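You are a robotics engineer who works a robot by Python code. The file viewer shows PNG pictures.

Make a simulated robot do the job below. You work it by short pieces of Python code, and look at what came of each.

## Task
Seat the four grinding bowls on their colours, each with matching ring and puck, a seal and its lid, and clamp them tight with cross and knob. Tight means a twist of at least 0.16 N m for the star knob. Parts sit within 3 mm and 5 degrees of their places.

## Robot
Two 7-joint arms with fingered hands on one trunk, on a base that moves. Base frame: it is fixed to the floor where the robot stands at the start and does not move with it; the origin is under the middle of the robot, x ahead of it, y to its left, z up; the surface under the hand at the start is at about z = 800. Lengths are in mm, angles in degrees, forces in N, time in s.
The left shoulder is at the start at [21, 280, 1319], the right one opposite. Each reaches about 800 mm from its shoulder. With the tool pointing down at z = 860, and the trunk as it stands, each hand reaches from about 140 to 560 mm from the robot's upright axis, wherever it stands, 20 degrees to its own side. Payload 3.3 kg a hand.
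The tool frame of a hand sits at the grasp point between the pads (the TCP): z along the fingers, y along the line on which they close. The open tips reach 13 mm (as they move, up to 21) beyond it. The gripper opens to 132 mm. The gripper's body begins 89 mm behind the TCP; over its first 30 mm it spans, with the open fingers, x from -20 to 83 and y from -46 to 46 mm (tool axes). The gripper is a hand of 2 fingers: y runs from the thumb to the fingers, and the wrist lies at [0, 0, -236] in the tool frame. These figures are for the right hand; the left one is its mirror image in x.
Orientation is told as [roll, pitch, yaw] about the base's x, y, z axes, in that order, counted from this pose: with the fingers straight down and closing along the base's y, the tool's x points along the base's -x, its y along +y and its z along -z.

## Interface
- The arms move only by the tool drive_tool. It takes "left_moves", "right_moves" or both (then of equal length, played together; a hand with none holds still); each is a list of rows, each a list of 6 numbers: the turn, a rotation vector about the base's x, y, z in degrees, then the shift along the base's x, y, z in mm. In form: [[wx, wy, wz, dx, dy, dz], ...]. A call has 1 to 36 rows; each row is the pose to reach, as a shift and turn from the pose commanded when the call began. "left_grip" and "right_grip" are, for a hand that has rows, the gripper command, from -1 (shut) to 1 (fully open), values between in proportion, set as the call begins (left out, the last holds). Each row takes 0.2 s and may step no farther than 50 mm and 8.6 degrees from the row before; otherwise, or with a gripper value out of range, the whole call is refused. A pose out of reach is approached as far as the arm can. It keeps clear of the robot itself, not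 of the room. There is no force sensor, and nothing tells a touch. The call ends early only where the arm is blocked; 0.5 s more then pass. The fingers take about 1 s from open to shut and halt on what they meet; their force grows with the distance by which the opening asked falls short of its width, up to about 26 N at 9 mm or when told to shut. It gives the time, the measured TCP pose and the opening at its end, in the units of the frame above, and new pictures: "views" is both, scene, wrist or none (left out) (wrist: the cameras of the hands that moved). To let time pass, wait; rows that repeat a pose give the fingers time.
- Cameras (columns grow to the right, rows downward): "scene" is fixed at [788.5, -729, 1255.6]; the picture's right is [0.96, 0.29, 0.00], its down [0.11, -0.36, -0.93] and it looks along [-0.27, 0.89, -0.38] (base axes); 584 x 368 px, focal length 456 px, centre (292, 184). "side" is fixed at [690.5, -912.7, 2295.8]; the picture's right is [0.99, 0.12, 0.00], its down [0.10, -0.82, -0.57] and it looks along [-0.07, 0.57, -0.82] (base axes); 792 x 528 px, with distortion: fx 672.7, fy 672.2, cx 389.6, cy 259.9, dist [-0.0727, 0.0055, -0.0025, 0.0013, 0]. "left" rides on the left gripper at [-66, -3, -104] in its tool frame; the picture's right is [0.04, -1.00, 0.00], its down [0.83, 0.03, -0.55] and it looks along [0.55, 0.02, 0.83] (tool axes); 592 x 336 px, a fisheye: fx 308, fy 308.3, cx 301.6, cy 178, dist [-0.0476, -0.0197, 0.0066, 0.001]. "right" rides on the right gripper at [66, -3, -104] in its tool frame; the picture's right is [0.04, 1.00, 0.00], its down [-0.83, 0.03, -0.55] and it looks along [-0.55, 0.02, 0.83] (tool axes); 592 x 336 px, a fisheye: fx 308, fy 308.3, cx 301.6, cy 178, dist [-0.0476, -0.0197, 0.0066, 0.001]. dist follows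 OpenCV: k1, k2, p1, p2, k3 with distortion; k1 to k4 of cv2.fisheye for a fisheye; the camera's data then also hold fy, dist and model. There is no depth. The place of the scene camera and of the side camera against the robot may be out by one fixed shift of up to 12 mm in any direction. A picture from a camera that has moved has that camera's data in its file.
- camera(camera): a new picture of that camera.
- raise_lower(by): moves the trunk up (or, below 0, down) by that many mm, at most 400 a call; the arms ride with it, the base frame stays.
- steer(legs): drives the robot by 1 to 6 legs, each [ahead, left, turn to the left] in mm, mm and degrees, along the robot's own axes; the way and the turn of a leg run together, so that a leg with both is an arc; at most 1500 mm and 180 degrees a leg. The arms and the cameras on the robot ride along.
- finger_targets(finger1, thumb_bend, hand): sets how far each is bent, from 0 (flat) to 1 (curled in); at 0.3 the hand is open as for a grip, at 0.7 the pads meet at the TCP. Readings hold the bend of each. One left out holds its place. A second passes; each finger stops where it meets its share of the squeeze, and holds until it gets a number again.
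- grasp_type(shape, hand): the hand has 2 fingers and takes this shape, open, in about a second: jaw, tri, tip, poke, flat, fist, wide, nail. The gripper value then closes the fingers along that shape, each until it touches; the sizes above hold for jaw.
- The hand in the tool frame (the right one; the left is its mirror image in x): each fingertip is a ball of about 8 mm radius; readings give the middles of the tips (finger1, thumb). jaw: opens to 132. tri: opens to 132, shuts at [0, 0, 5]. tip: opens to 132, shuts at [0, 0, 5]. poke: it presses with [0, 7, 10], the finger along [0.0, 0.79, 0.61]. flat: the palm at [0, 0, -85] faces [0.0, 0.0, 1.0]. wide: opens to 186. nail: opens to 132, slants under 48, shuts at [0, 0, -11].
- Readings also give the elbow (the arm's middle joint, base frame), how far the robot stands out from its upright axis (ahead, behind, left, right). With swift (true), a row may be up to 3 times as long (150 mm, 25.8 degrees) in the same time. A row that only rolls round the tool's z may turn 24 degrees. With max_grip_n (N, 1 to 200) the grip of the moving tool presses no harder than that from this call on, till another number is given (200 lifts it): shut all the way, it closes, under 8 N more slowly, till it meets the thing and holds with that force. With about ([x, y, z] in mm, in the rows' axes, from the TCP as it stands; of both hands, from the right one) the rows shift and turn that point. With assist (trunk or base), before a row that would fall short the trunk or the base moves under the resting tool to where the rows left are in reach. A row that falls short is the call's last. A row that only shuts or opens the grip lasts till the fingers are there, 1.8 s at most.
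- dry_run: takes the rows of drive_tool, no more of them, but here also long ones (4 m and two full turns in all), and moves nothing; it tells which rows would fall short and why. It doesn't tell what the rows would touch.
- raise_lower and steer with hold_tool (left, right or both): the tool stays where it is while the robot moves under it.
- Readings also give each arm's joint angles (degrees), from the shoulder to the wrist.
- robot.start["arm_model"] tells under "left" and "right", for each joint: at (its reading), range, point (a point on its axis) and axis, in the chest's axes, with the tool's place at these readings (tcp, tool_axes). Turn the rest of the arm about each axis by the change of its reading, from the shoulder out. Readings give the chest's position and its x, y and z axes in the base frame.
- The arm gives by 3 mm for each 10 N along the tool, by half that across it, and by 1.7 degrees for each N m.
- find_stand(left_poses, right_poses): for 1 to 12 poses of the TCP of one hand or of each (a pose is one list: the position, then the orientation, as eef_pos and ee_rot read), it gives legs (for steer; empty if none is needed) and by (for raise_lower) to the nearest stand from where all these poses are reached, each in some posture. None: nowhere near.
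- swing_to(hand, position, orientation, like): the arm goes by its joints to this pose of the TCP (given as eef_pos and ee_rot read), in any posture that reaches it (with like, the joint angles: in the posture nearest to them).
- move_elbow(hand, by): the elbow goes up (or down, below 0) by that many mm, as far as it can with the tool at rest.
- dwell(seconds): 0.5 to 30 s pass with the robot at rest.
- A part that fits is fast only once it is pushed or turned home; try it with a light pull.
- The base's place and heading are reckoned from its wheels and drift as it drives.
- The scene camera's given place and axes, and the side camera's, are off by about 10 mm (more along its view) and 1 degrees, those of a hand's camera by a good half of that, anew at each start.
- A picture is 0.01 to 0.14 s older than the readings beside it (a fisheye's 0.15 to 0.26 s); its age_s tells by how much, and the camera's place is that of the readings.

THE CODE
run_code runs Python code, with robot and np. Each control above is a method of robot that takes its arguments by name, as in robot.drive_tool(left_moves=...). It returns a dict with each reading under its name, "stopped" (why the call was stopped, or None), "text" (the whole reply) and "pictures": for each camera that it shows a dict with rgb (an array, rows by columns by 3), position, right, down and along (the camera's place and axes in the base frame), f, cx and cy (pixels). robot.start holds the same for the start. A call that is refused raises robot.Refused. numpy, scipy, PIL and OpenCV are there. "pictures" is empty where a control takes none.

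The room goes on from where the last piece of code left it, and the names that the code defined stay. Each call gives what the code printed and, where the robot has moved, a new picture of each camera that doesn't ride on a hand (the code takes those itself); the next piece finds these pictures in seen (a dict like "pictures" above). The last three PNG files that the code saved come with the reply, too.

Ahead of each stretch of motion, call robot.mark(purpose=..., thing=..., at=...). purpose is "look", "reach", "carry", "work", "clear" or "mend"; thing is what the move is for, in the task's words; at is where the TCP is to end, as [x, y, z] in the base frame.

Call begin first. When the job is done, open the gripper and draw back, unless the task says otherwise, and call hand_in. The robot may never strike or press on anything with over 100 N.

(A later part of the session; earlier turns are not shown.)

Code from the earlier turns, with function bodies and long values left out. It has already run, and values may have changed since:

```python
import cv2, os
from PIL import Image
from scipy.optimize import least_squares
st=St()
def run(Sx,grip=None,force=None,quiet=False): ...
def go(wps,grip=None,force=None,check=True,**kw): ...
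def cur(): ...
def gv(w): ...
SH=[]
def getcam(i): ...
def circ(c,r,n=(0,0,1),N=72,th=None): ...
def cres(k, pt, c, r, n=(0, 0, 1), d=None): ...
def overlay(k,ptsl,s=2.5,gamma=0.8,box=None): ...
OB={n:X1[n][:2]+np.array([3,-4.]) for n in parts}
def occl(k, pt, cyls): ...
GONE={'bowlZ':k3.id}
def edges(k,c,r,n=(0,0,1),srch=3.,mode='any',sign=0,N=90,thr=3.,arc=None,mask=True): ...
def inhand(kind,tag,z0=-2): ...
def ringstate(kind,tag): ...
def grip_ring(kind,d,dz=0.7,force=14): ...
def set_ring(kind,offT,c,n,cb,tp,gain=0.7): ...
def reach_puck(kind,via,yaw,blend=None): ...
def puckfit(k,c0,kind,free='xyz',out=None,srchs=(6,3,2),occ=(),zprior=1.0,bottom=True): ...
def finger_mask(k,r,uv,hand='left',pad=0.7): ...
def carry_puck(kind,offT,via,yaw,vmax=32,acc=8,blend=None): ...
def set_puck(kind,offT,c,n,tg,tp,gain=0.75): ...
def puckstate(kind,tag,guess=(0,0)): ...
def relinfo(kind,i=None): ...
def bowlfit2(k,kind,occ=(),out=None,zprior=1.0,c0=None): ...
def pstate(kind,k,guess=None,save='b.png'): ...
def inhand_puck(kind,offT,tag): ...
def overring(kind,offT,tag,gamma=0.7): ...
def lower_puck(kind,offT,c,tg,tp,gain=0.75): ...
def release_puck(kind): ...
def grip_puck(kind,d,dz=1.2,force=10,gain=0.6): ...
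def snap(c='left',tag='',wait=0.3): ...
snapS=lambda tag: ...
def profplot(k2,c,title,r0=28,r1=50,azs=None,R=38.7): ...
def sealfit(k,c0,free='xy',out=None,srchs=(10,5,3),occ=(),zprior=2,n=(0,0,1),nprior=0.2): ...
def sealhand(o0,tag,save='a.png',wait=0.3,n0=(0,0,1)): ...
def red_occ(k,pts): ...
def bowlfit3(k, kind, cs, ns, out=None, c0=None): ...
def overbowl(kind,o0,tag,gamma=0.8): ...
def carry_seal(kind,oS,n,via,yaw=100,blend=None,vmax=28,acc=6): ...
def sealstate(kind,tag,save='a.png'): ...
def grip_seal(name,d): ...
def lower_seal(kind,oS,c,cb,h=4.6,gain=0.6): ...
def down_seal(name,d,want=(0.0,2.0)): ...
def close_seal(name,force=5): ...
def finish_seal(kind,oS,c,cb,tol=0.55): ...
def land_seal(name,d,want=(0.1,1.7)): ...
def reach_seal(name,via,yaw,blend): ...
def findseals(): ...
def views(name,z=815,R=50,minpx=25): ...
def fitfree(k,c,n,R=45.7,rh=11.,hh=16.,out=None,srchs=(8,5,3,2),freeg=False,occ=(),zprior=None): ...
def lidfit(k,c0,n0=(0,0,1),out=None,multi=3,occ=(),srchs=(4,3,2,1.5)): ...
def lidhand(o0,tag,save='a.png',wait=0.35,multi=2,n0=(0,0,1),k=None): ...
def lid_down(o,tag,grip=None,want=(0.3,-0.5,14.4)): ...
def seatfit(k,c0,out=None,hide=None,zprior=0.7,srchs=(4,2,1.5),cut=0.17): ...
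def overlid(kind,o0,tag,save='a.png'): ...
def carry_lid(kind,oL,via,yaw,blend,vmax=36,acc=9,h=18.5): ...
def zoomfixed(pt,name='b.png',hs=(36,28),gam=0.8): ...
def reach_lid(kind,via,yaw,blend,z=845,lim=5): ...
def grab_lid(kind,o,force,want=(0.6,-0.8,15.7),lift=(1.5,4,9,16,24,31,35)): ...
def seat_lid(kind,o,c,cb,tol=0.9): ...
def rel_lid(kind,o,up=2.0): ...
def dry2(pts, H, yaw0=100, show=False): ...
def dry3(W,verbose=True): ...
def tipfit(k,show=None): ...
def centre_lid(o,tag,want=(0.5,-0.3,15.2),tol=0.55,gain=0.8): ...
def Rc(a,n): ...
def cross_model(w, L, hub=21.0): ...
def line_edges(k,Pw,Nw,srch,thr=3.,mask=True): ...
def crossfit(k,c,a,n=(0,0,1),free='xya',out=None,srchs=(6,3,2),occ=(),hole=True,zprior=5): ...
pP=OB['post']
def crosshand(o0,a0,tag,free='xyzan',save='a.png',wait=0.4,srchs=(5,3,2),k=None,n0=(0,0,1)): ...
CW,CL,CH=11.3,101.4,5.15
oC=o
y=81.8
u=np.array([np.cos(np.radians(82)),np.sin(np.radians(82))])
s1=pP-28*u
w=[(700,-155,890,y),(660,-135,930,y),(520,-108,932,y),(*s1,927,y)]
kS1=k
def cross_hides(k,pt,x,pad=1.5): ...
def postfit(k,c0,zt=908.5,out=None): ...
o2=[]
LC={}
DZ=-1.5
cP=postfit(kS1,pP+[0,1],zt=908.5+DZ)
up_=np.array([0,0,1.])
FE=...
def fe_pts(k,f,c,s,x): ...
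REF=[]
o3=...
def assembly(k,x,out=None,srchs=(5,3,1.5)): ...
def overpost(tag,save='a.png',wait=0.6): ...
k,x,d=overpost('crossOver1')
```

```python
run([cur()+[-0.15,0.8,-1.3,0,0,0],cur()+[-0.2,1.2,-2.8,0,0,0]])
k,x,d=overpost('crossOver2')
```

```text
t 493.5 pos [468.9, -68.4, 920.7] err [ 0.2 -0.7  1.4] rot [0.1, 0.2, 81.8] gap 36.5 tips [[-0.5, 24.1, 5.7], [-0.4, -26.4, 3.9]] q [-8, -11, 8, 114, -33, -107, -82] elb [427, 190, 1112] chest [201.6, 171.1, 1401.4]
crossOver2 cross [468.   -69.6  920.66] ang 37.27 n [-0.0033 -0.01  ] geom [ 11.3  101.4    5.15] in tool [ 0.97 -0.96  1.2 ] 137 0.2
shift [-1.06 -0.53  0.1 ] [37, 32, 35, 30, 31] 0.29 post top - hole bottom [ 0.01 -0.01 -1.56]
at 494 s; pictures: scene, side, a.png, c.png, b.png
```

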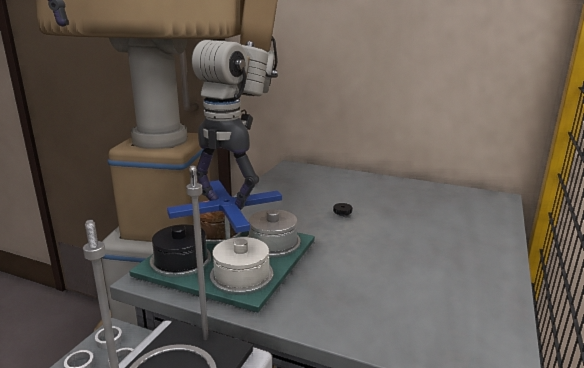

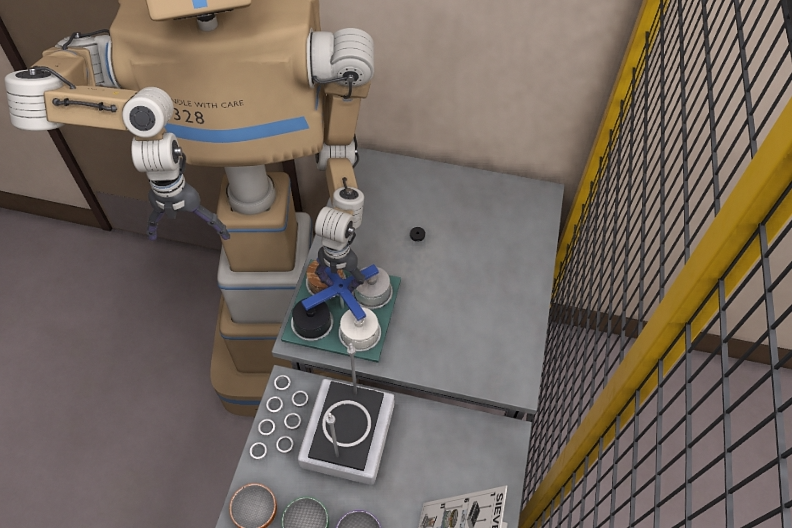

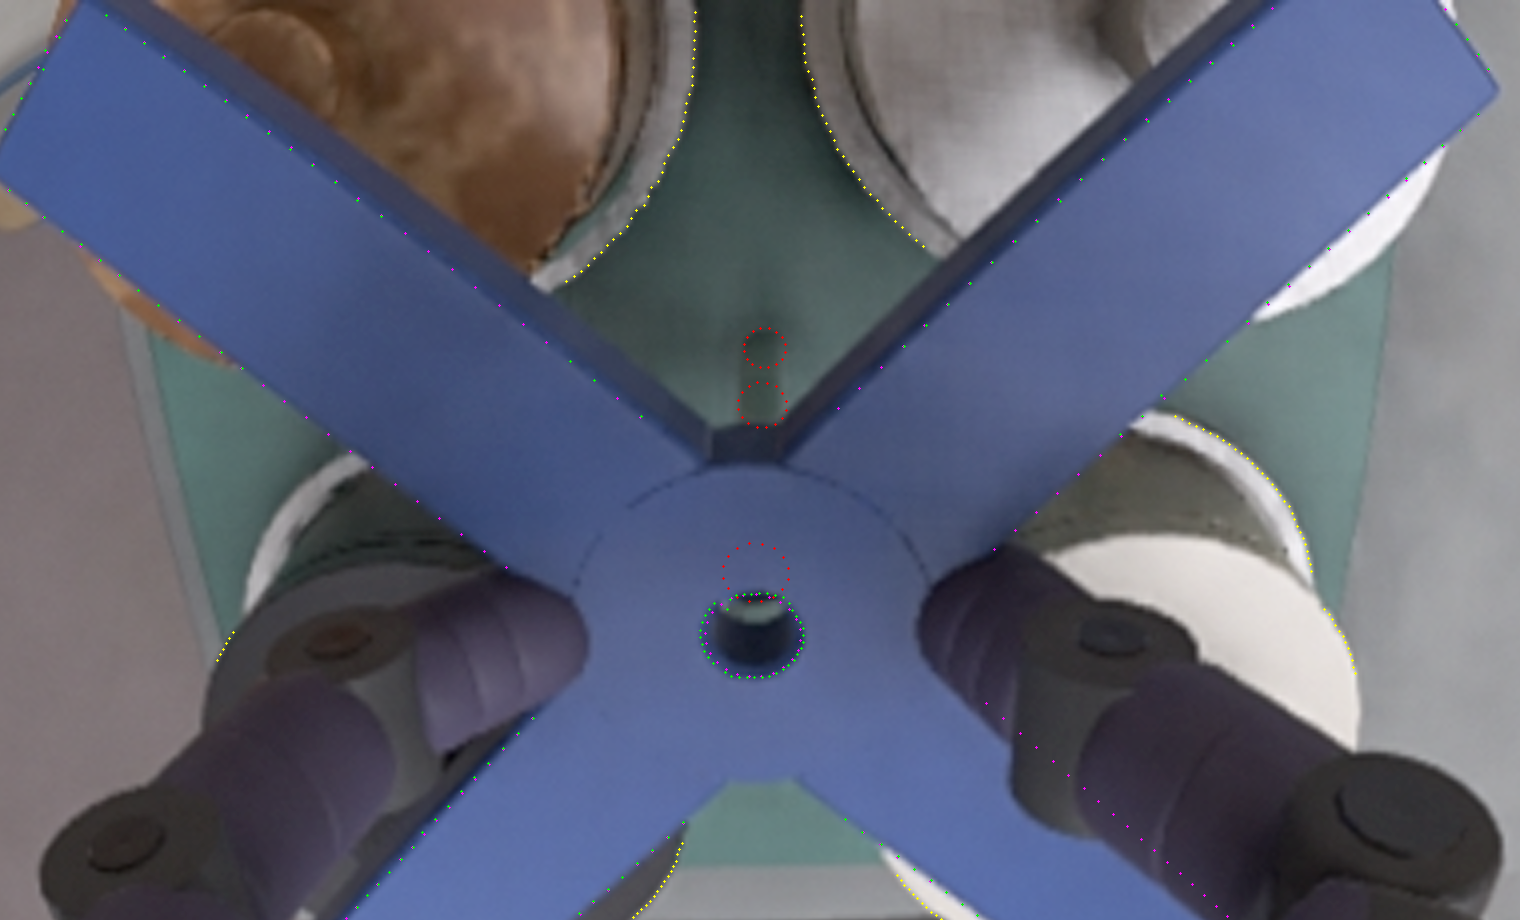

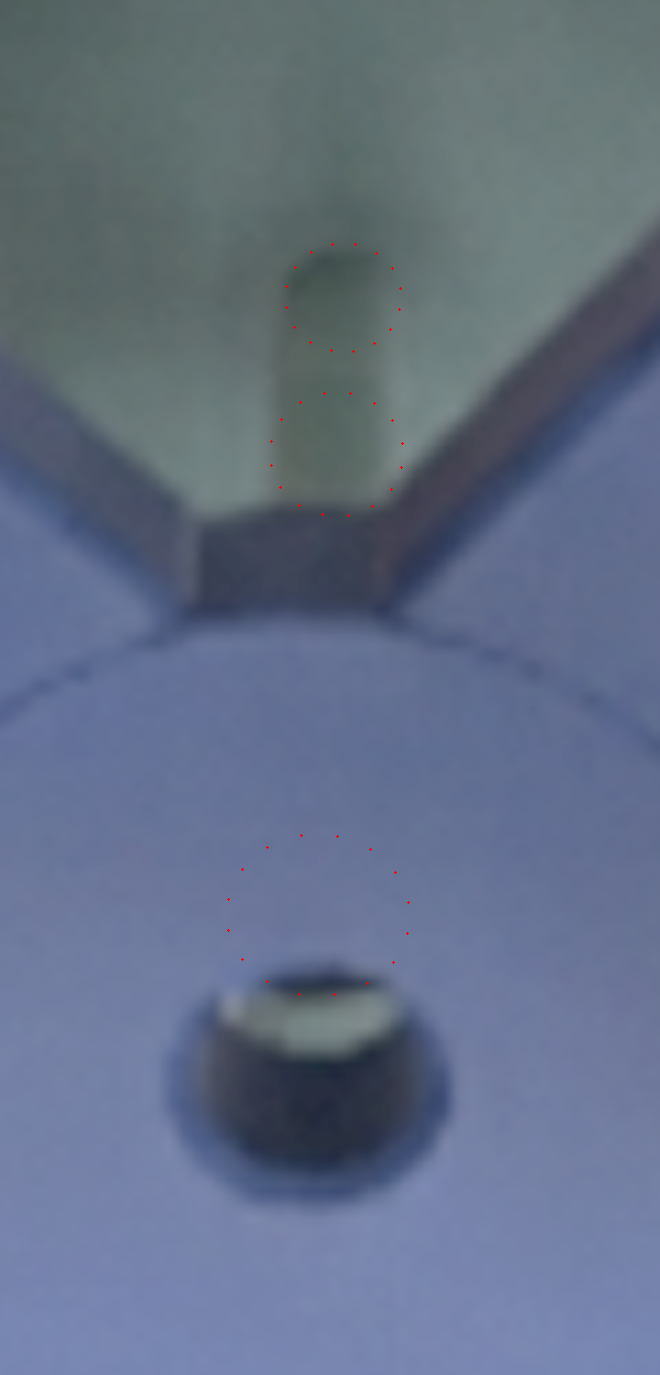

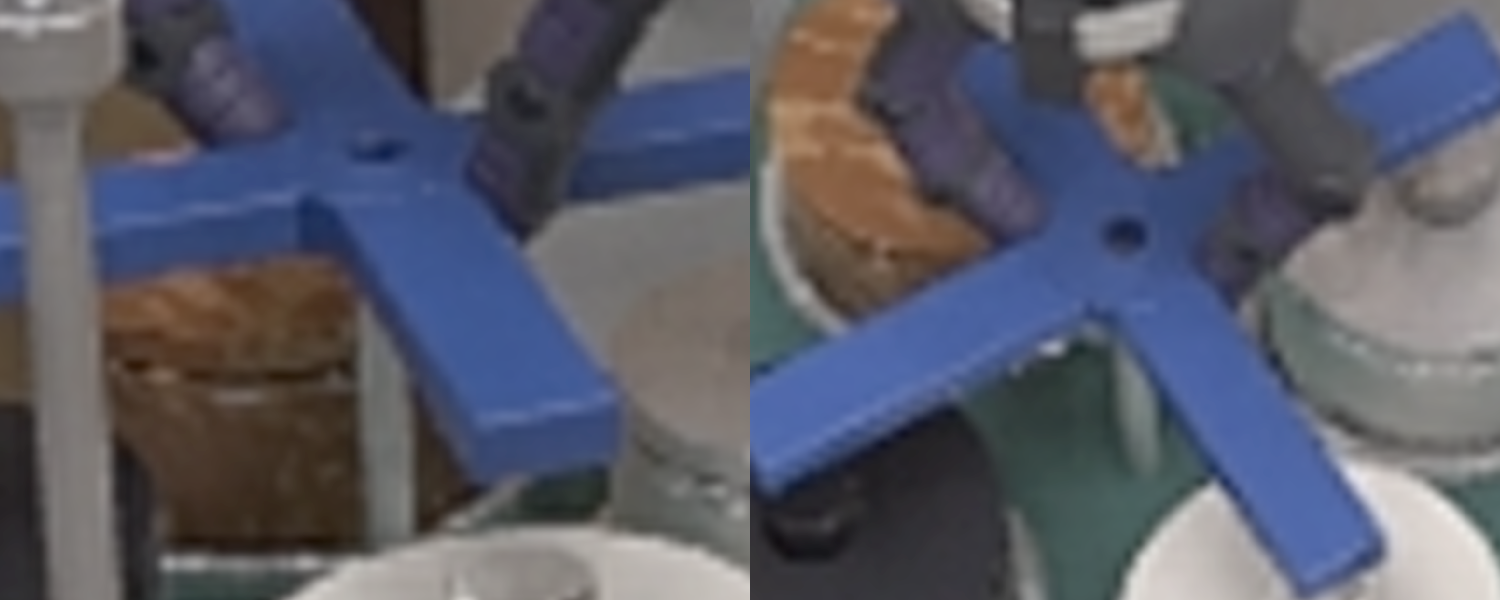

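```python
run([cur()+[0,0,z_,0,0,0] for z_ in (-1.2,-2.4,-3.6,-4.8,-6)])
k,x,d=overpost('crossIn1')
```

```text
t 494.8 pos [467.6, -67.0, 914.6] err [-1.1  0.7  1.3] rot [0.1, 0.2, 81.8] gap 36.4 tips [[-0.5, 24.1, 5.7], [-0.4, -26.4, 3.9]] q [-8, -10, 8, 113, -33, -106, -81] elb [430, 192, 1112] chest [201.6, 171.1, 1401.4]
crossIn1 cross [469.3  -68.84 913.07] ang 37.17 n [ 0.0001 -0.0107] geom [ 11.3  101.4    5.15] in tool [ 1.02 -1.14  1.36] 133 0.24
shift [ 0.07 -0.35 -1.37] [36, 43, 34, 29, 33] 0.32 post top - hole bottom [-0.11 -0.59  4.56]
at 495 s; pictures: scene, side, a.png, c.png, b.png
```

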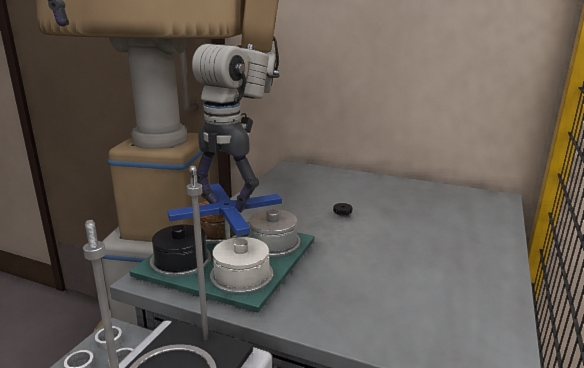

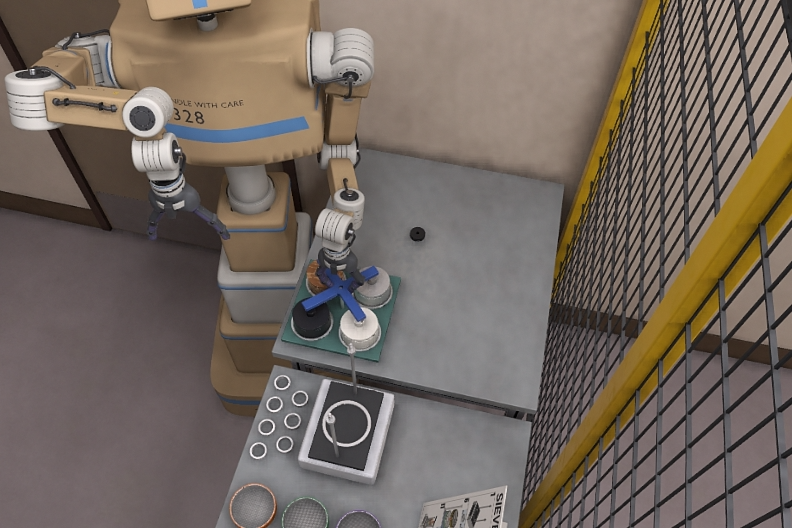

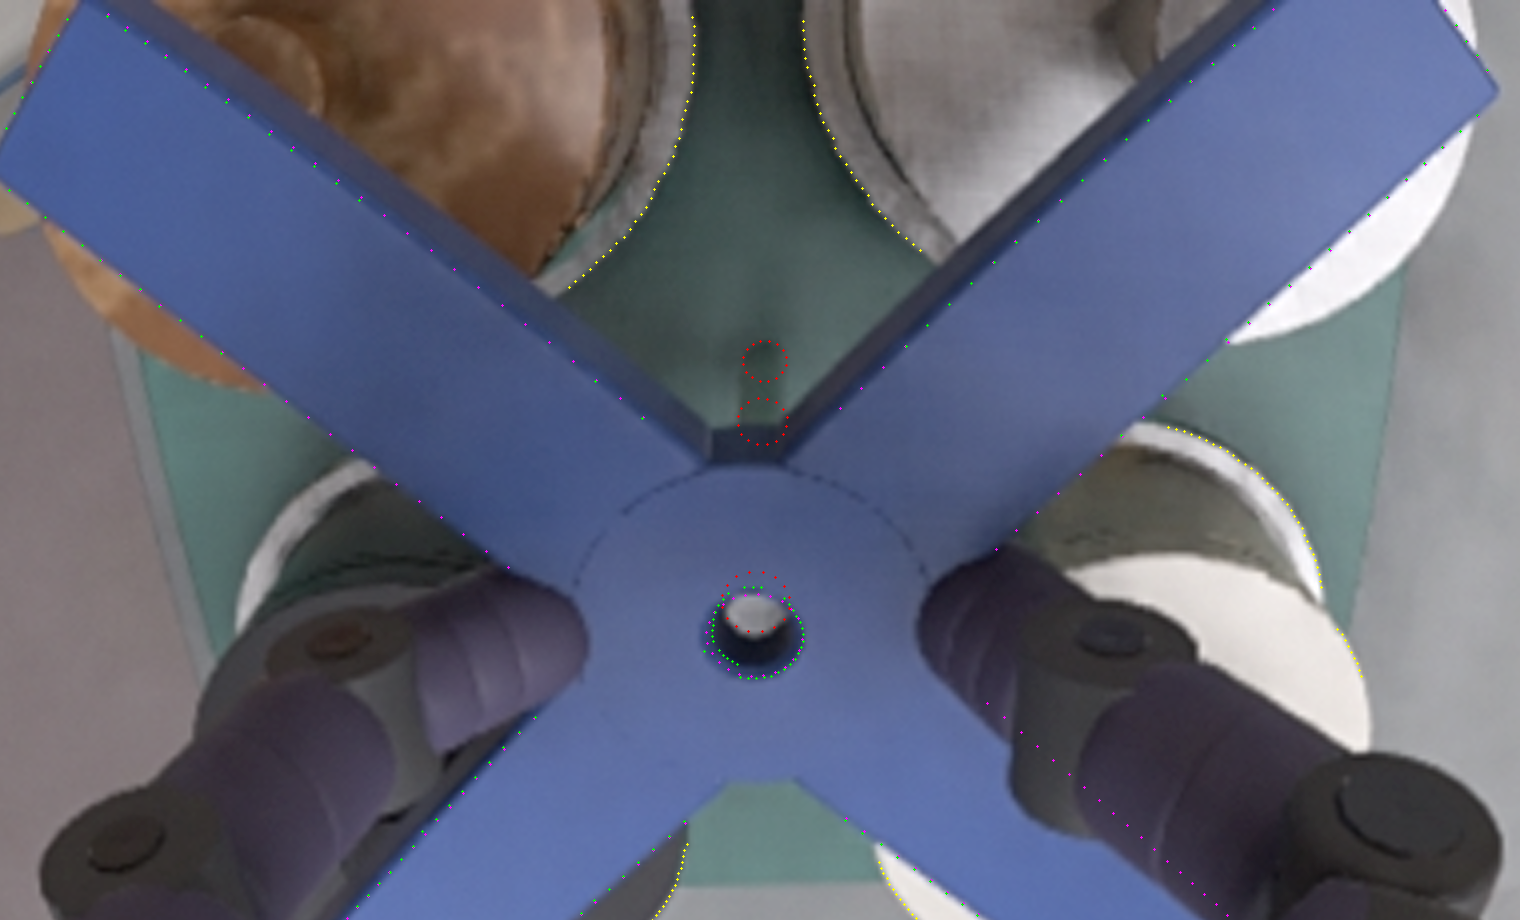

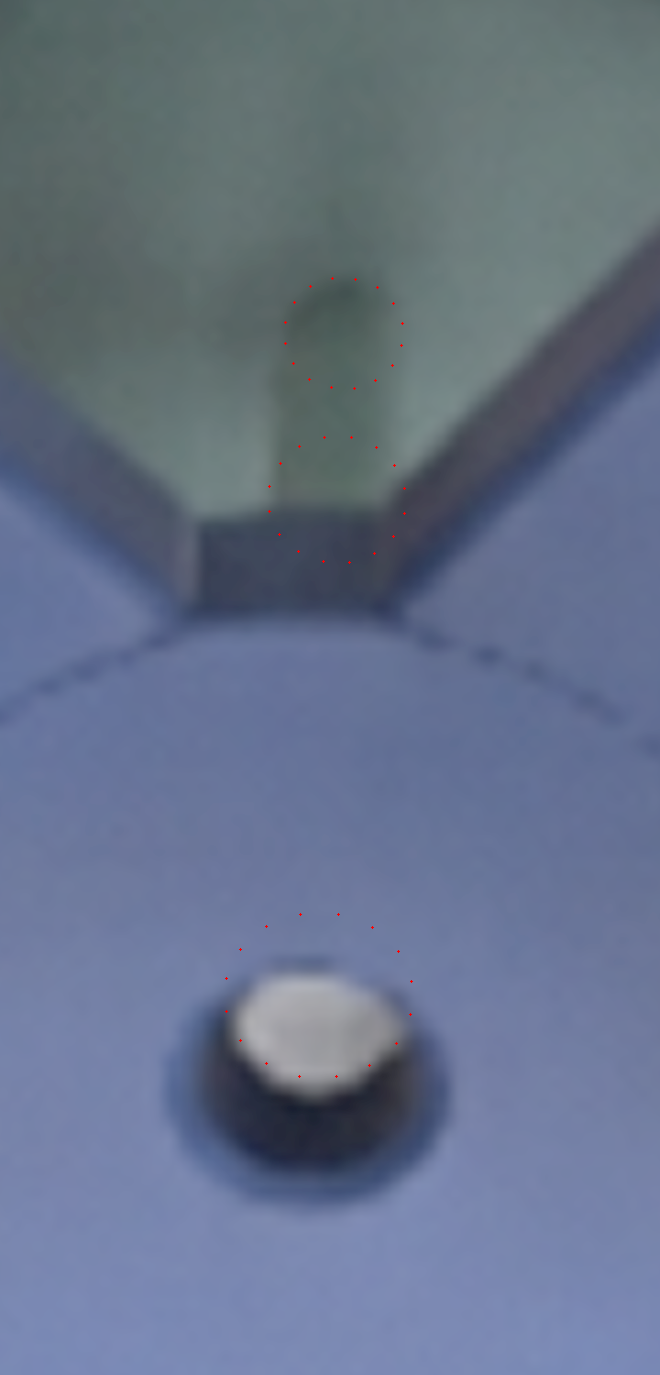

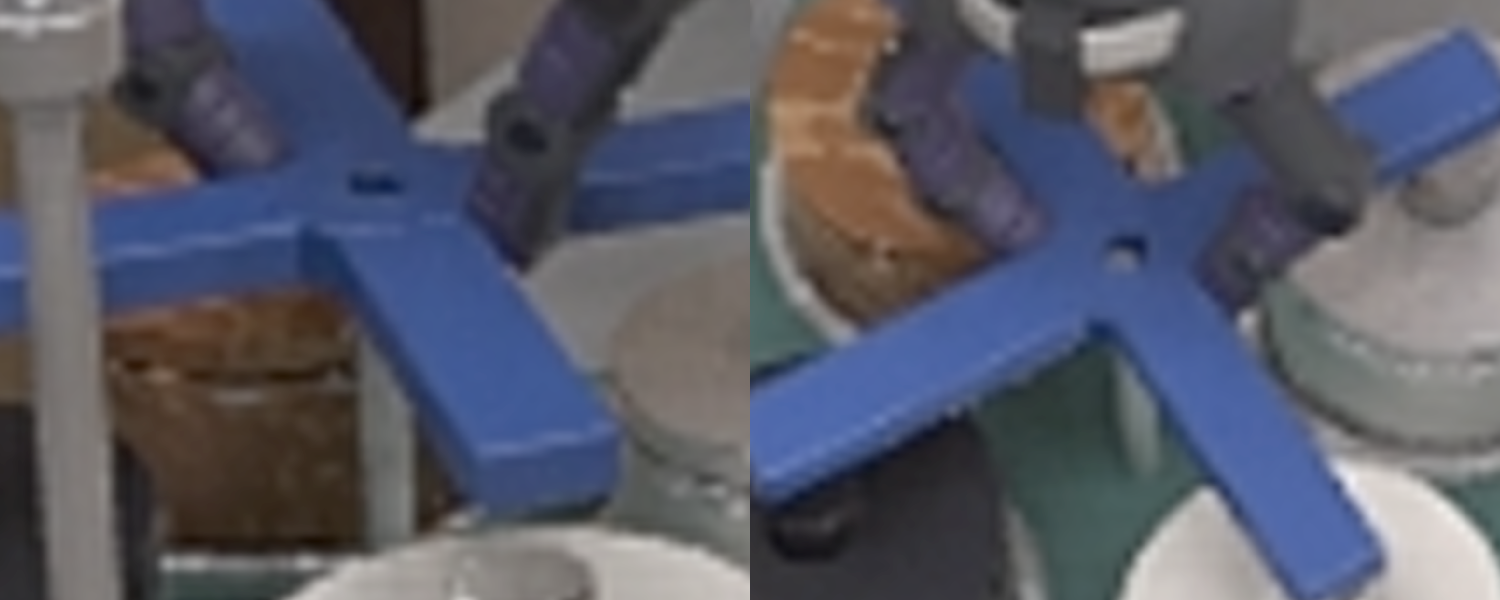

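```python
t=st.p+[0,-0.3,-21.8]
go([(*t,st.yaw)],vmax=5,acc=2,vend=1)
k,x,d=overpost('crossDown')
```

```text
t 496.3 pos [466.4, -68.4, 894.5] err [-2.3 -0.4  3. ] rot [0.0, 0.2, 81.8] gap 36.3 tips [[-0.5, 24.1, 5.7], [-0.4, -26.4, 3.9]] q [-8, -8, 6, 109, -33, -101, -78] elb [445, 195, 1112] chest [201.3, 171.1, 1401.5]
crossDown cross [467.73 -69.07 893.48] ang 37.25 n [-0.0011 -0.0022] geom [ 11.3  101.4    5.15] in tool [ 1.06 -0.95  0.92] 137 0.17
shift [-1.3   0.11  0.56] [41, 46, 30, 27, 41] 0.23 post top - hole bottom [ 0.07  0.2  26.08]
at 496 s; pictures: scene, side, a.png, c.png, b.png
```

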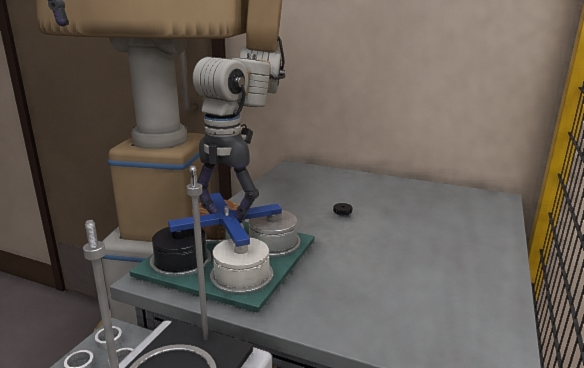

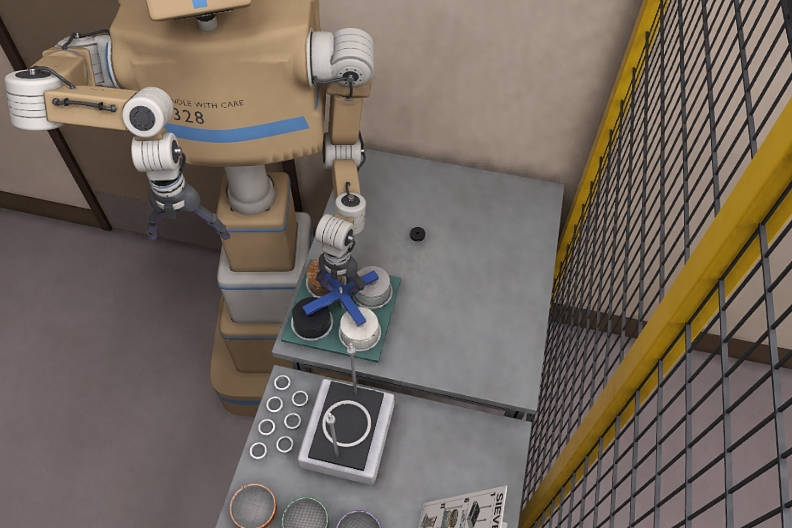

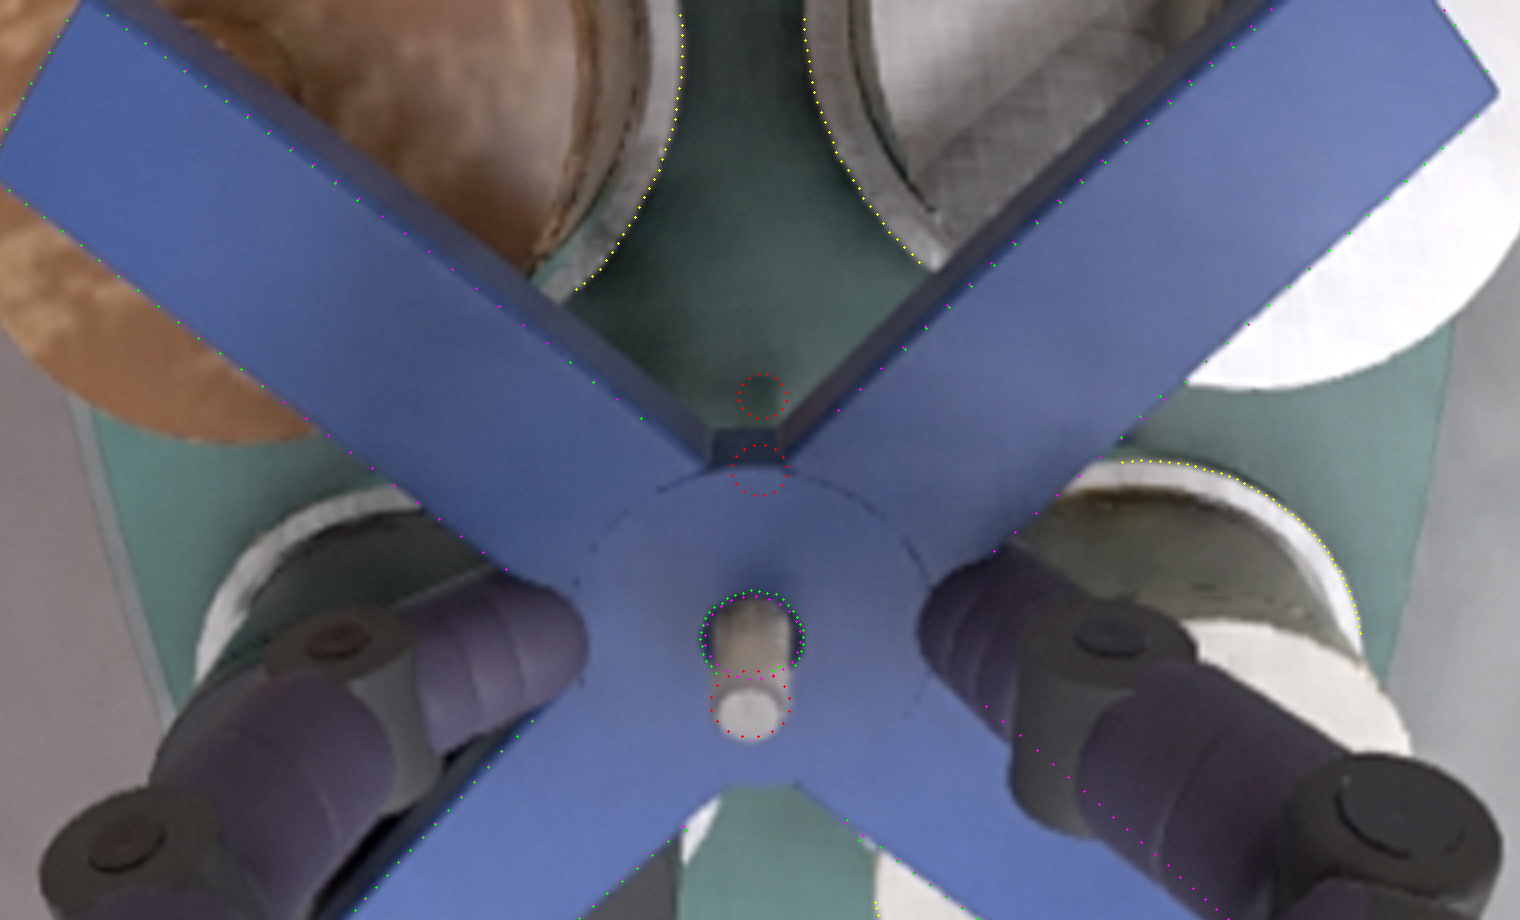

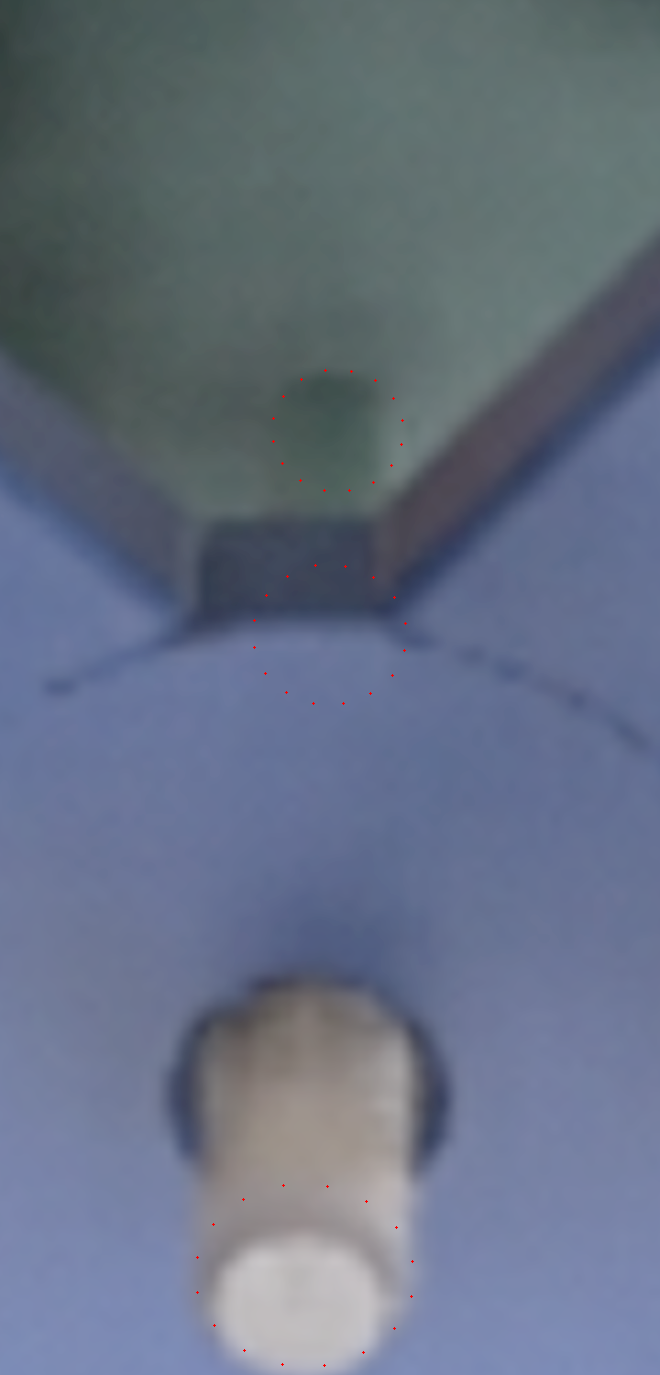

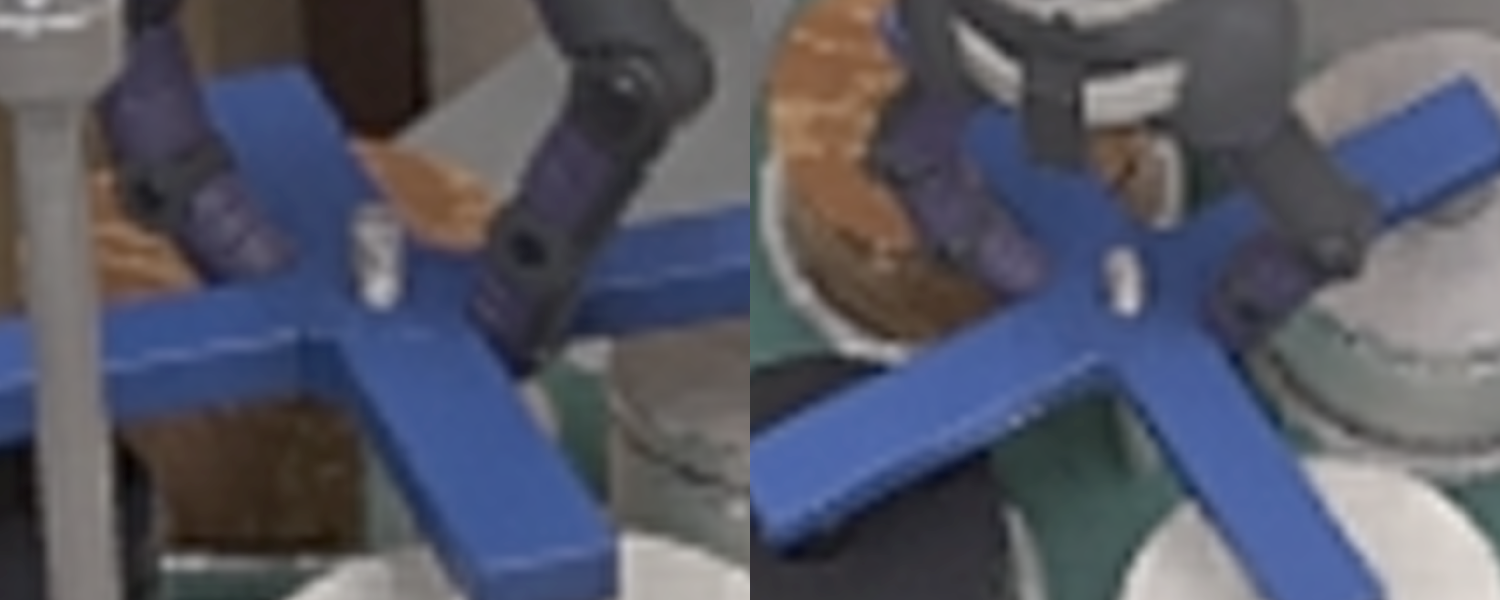

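```python
robot.mark(purpose='clear',thing='cross',at=[*st.p[:2],930])
run([cur()+[0,0,1.5,0,0,0]],grip=gv(58),force=200)
k,x,d=overpost('crossRel',wait=0.9)
xC=x.copy(); GONE['cross']=len(SH); del OB['cross']
L=views('knob',z=815,R=24); print([v[1:] for v in L[:12]])
ims=[]; last=[]
for v in L:
    kk=getcam(v[1])
    if any(np.linalg.norm(kk.t-t_)<25 for t_ in last): continue
    last.append(kk.t); u=kk.proj(np.array([[*OB['knob'],810]]))[0]; h=max(v[3]*0.7,22)
    M=np.array([[200/h,0,200-u[0]*200/h],[0,200/h,200-u[1]*200/h]]); im=cv2.warpAffine(kk.rgb,M,(400,400),flags=cv2.INTER_CUBIC)
    im=(255*(im/255.)**0.45).astype(np.uint8); cv2.putText(im,str(v[1]),(5,20),0,0.7,(0,255,0),2); ims.append(im)
    if len(ims)==8: break
while len(ims)<8: ims.append(np.zeros((400,400,3),np.uint8))
Image.fromarray(np.vstack([np.hstack(ims[:4]),np.hstack(ims[4:])])).save('c.png')
```

```text
t 497.0 pos [467.6, -67.0, 894.9] err [-1.1  1.   1.9] rot [0.1, 0.2, 81.8] gap 42.6 tips [[-1.1, 26.6, 5.0], [0.0, -30.6, 3.4]] q [-8, -8, 6, 109, -33, -102, -79] elb [443, 197, 1113] chest [201.4, 171.1, 1401.4]
crossRel cross [468.1  -67.86 894.15] ang 37.22 n [-0.0023 -0.0021] geom [ 11.3  101.4    5.15] in tool [ 1.57 -1.05  0.67] 138 0.21
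shift [-0.91  0.75  1.15] [41, 47, 31, 27, 42] 0.29 post top - hole bottom [ 0.07 -0.37 26.  ]
[(54, 1.0, 91, 55, 'gripRZ'), (162, 1.0, 87, 42, 'gripseal2'), (160, 1.0, 87, 42, 'atseal2'), (161, 1.0, 87, 42, 'atseal2'), (194, 1.0, 85, 44, 'gripseal3'), (192, 1.0, 85, 43, 'atseal3'), (193, 1.0, 85, 44, 'landseal3b'), (196, 1.0, 84, 43, 'gripseal3'), (195, 1.0, 84, 43, 'landseal3c'), (212, 1.0, 84, 42, 'at2seal4b'), (211, 1.0, 83, 42, 'atseal4b'), (171, 1.0, 83, 42, 'preseal2b')]
at 497 s; pictures: scene, side, a.png, b.png, c.png
```

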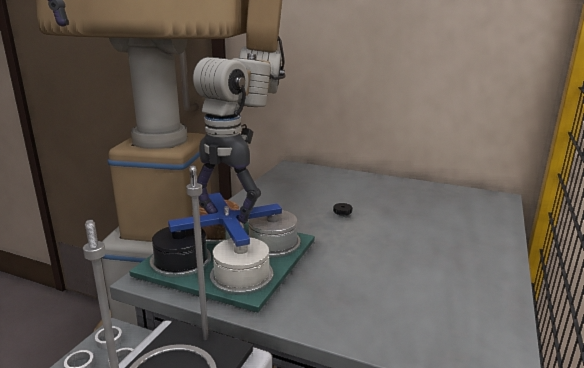

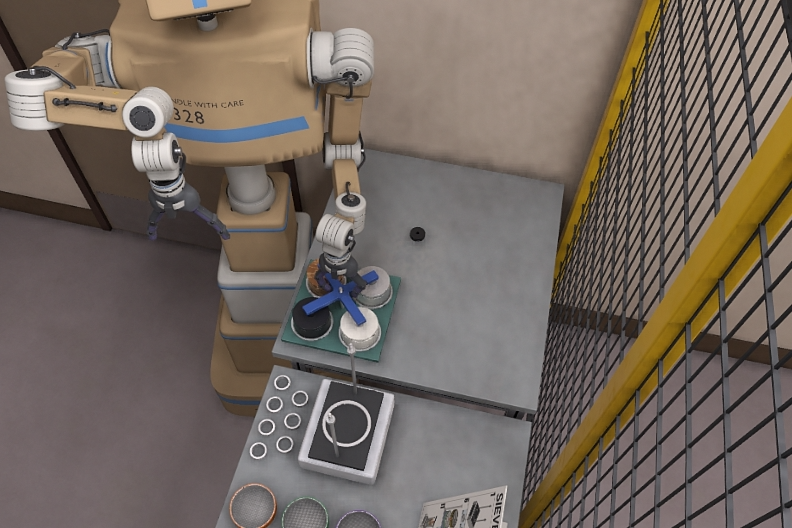

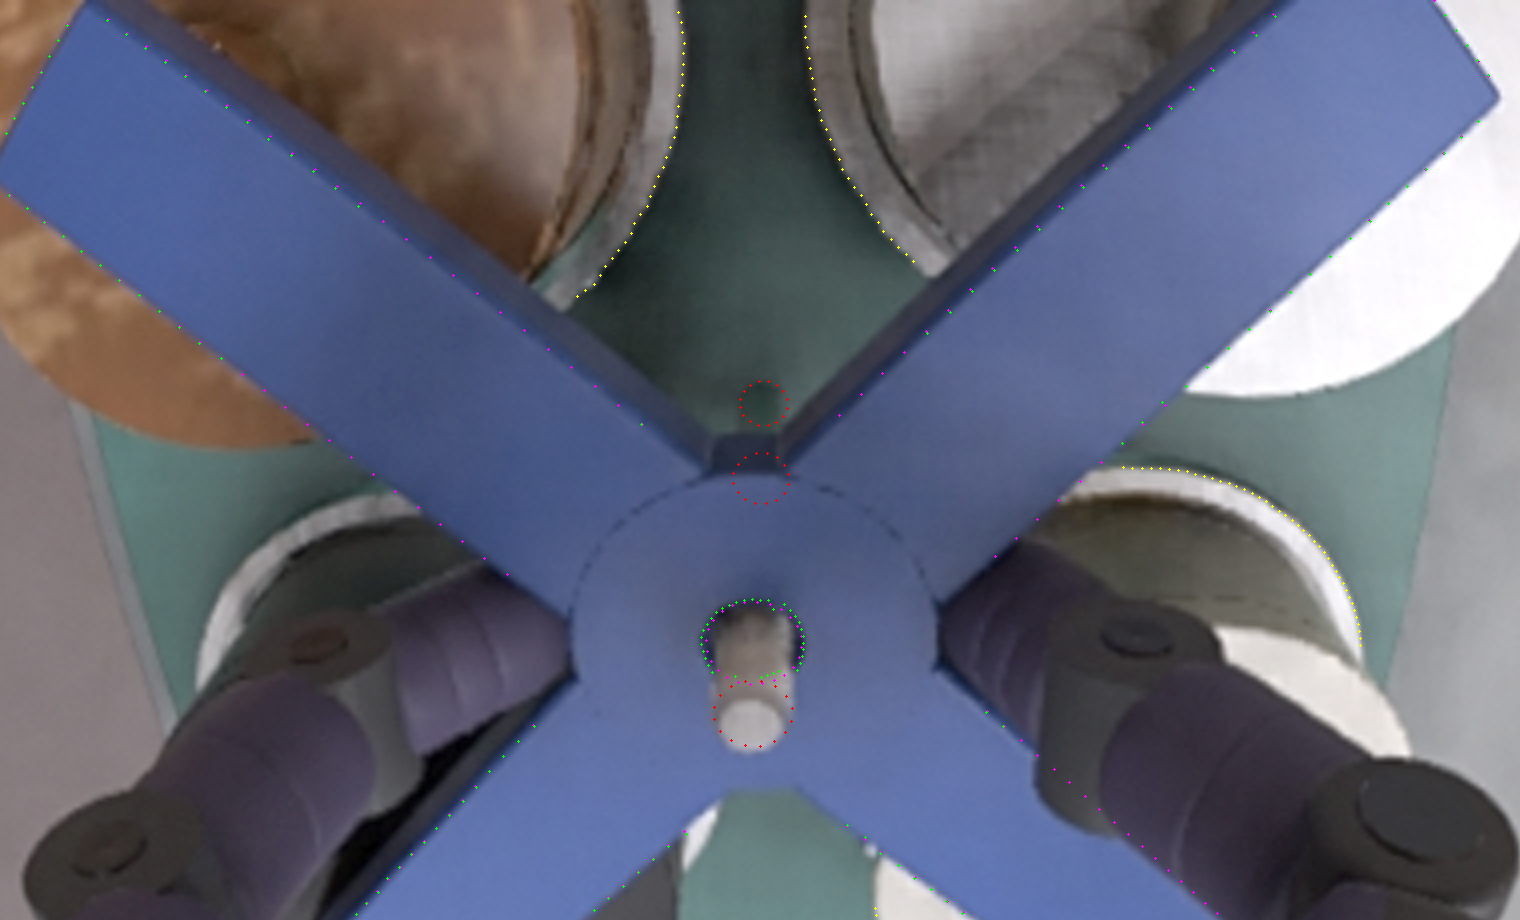

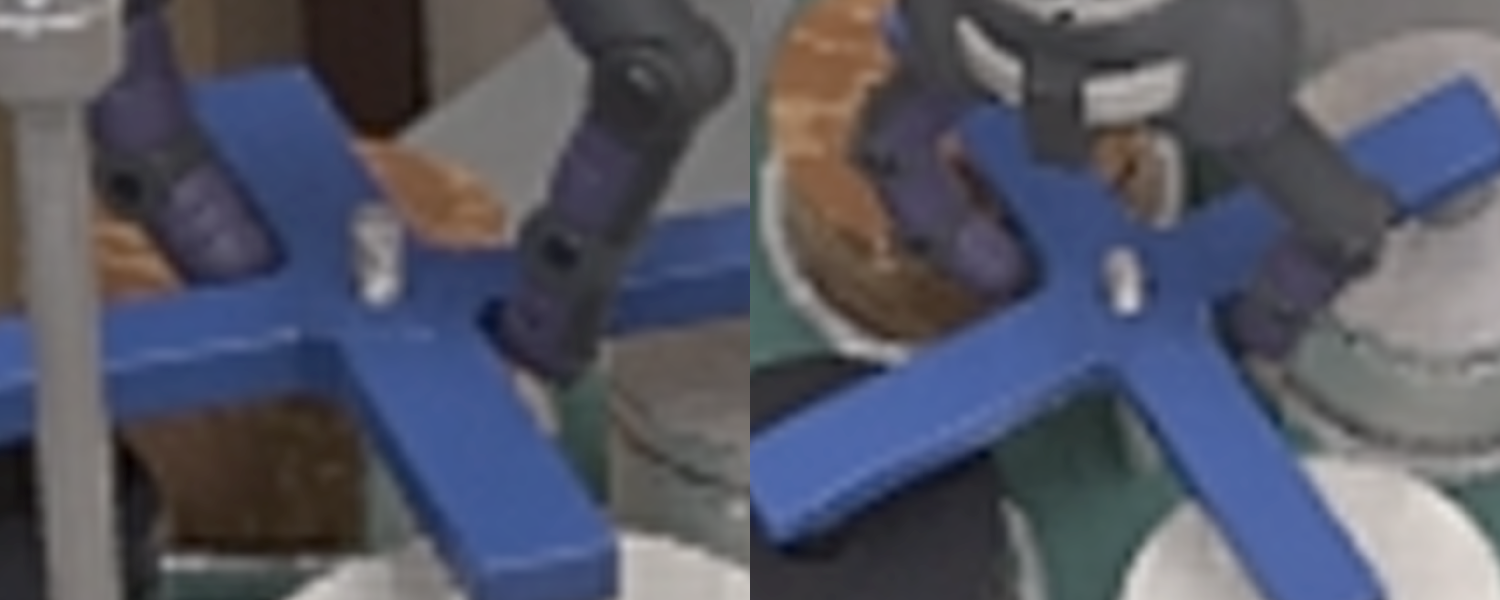

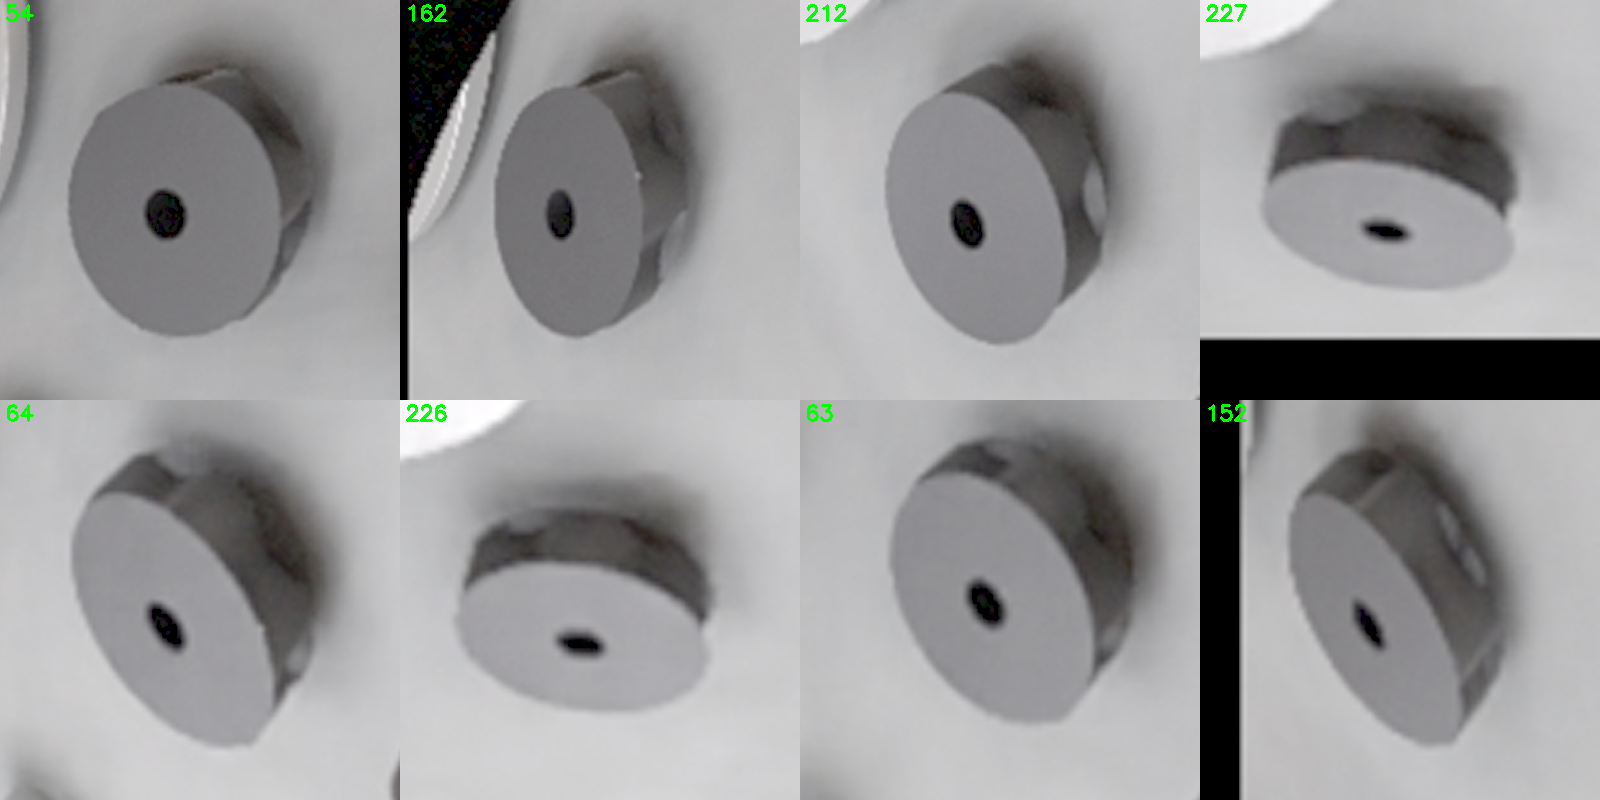

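```python
zoomfixed([643,185,812])
```

```text
at 497 s; pictures: b.png
```

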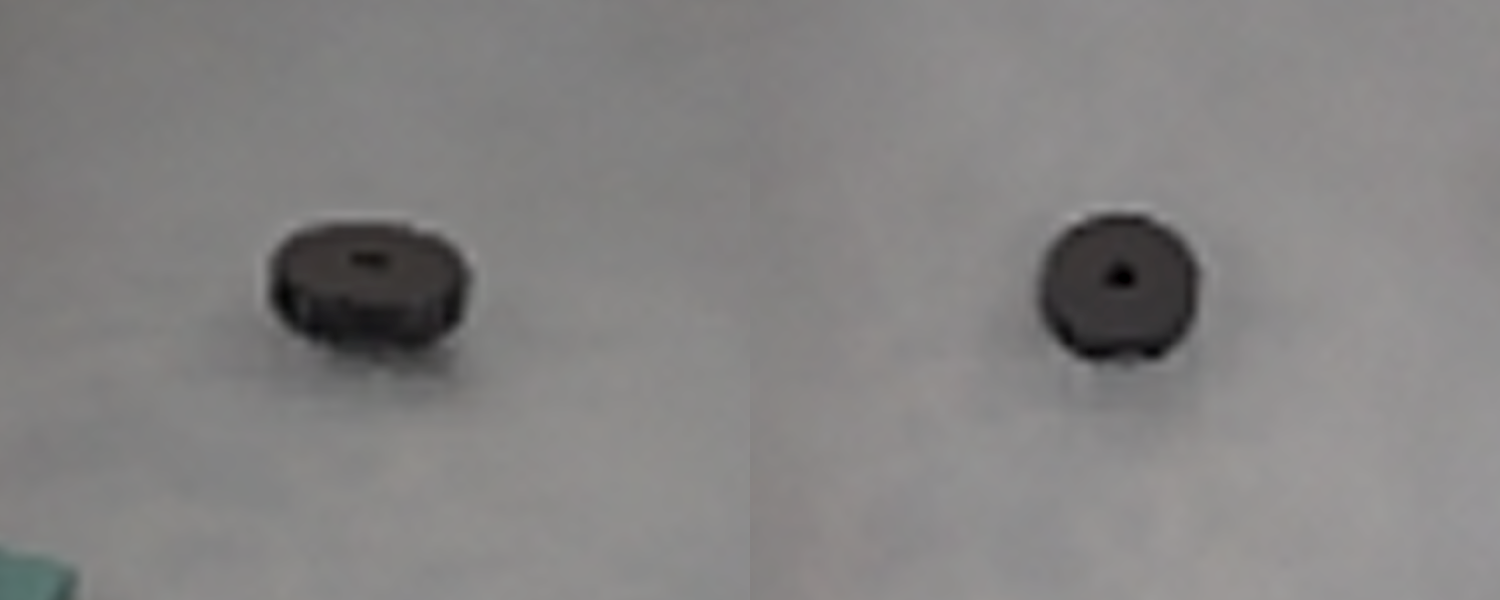

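```python
views('knob',812,30)
for yw in (82,100,120,140):
    print(yw,dry3([(468.7,-68,945,81.8),(600,120,945,yw),(643,185,880,yw),(643,185,814,yw)],verbose=False))
```

```text
82 left hand would fall short: row 21, 22, 23, 24, 25, 26, 27, 28, 29, 30 (row 21: the arm would meet the robot's body; short by 5.0 mm and 0.0 degrees; another posture of the arm reaches the last pose; with assist the robot looks for a place from which the rows are in reach)
100 left hand would fall short: row 23, 24, 25, 26, 27, 28, 29, 30 (row 23: the arm would meet the robot's body; short by 5.0 mm and 0.0 degrees; another posture of the arm reaches the last pose; with assist the robot looks for a place from which the rows are in reach)
120 left hand would fall short: row 26, 27, 28, 29, 30 (row 26: the arm would meet the robot's body; short by 13.0 mm and 0.0 degrees; another posture of the arm reaches the last pose; with assist the robot looks for a place from which the rows are in reach)
140 left hand would fall short: row 27, 28, 29, 30 (row 27: the arm would meet the robot's body; short by 9.0 mm and 0.0 degrees; another posture of the arm reaches the last pose; with assist the robot looks for a place from which the rows are in reach)
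at 497 s; pictures: scene, side
```

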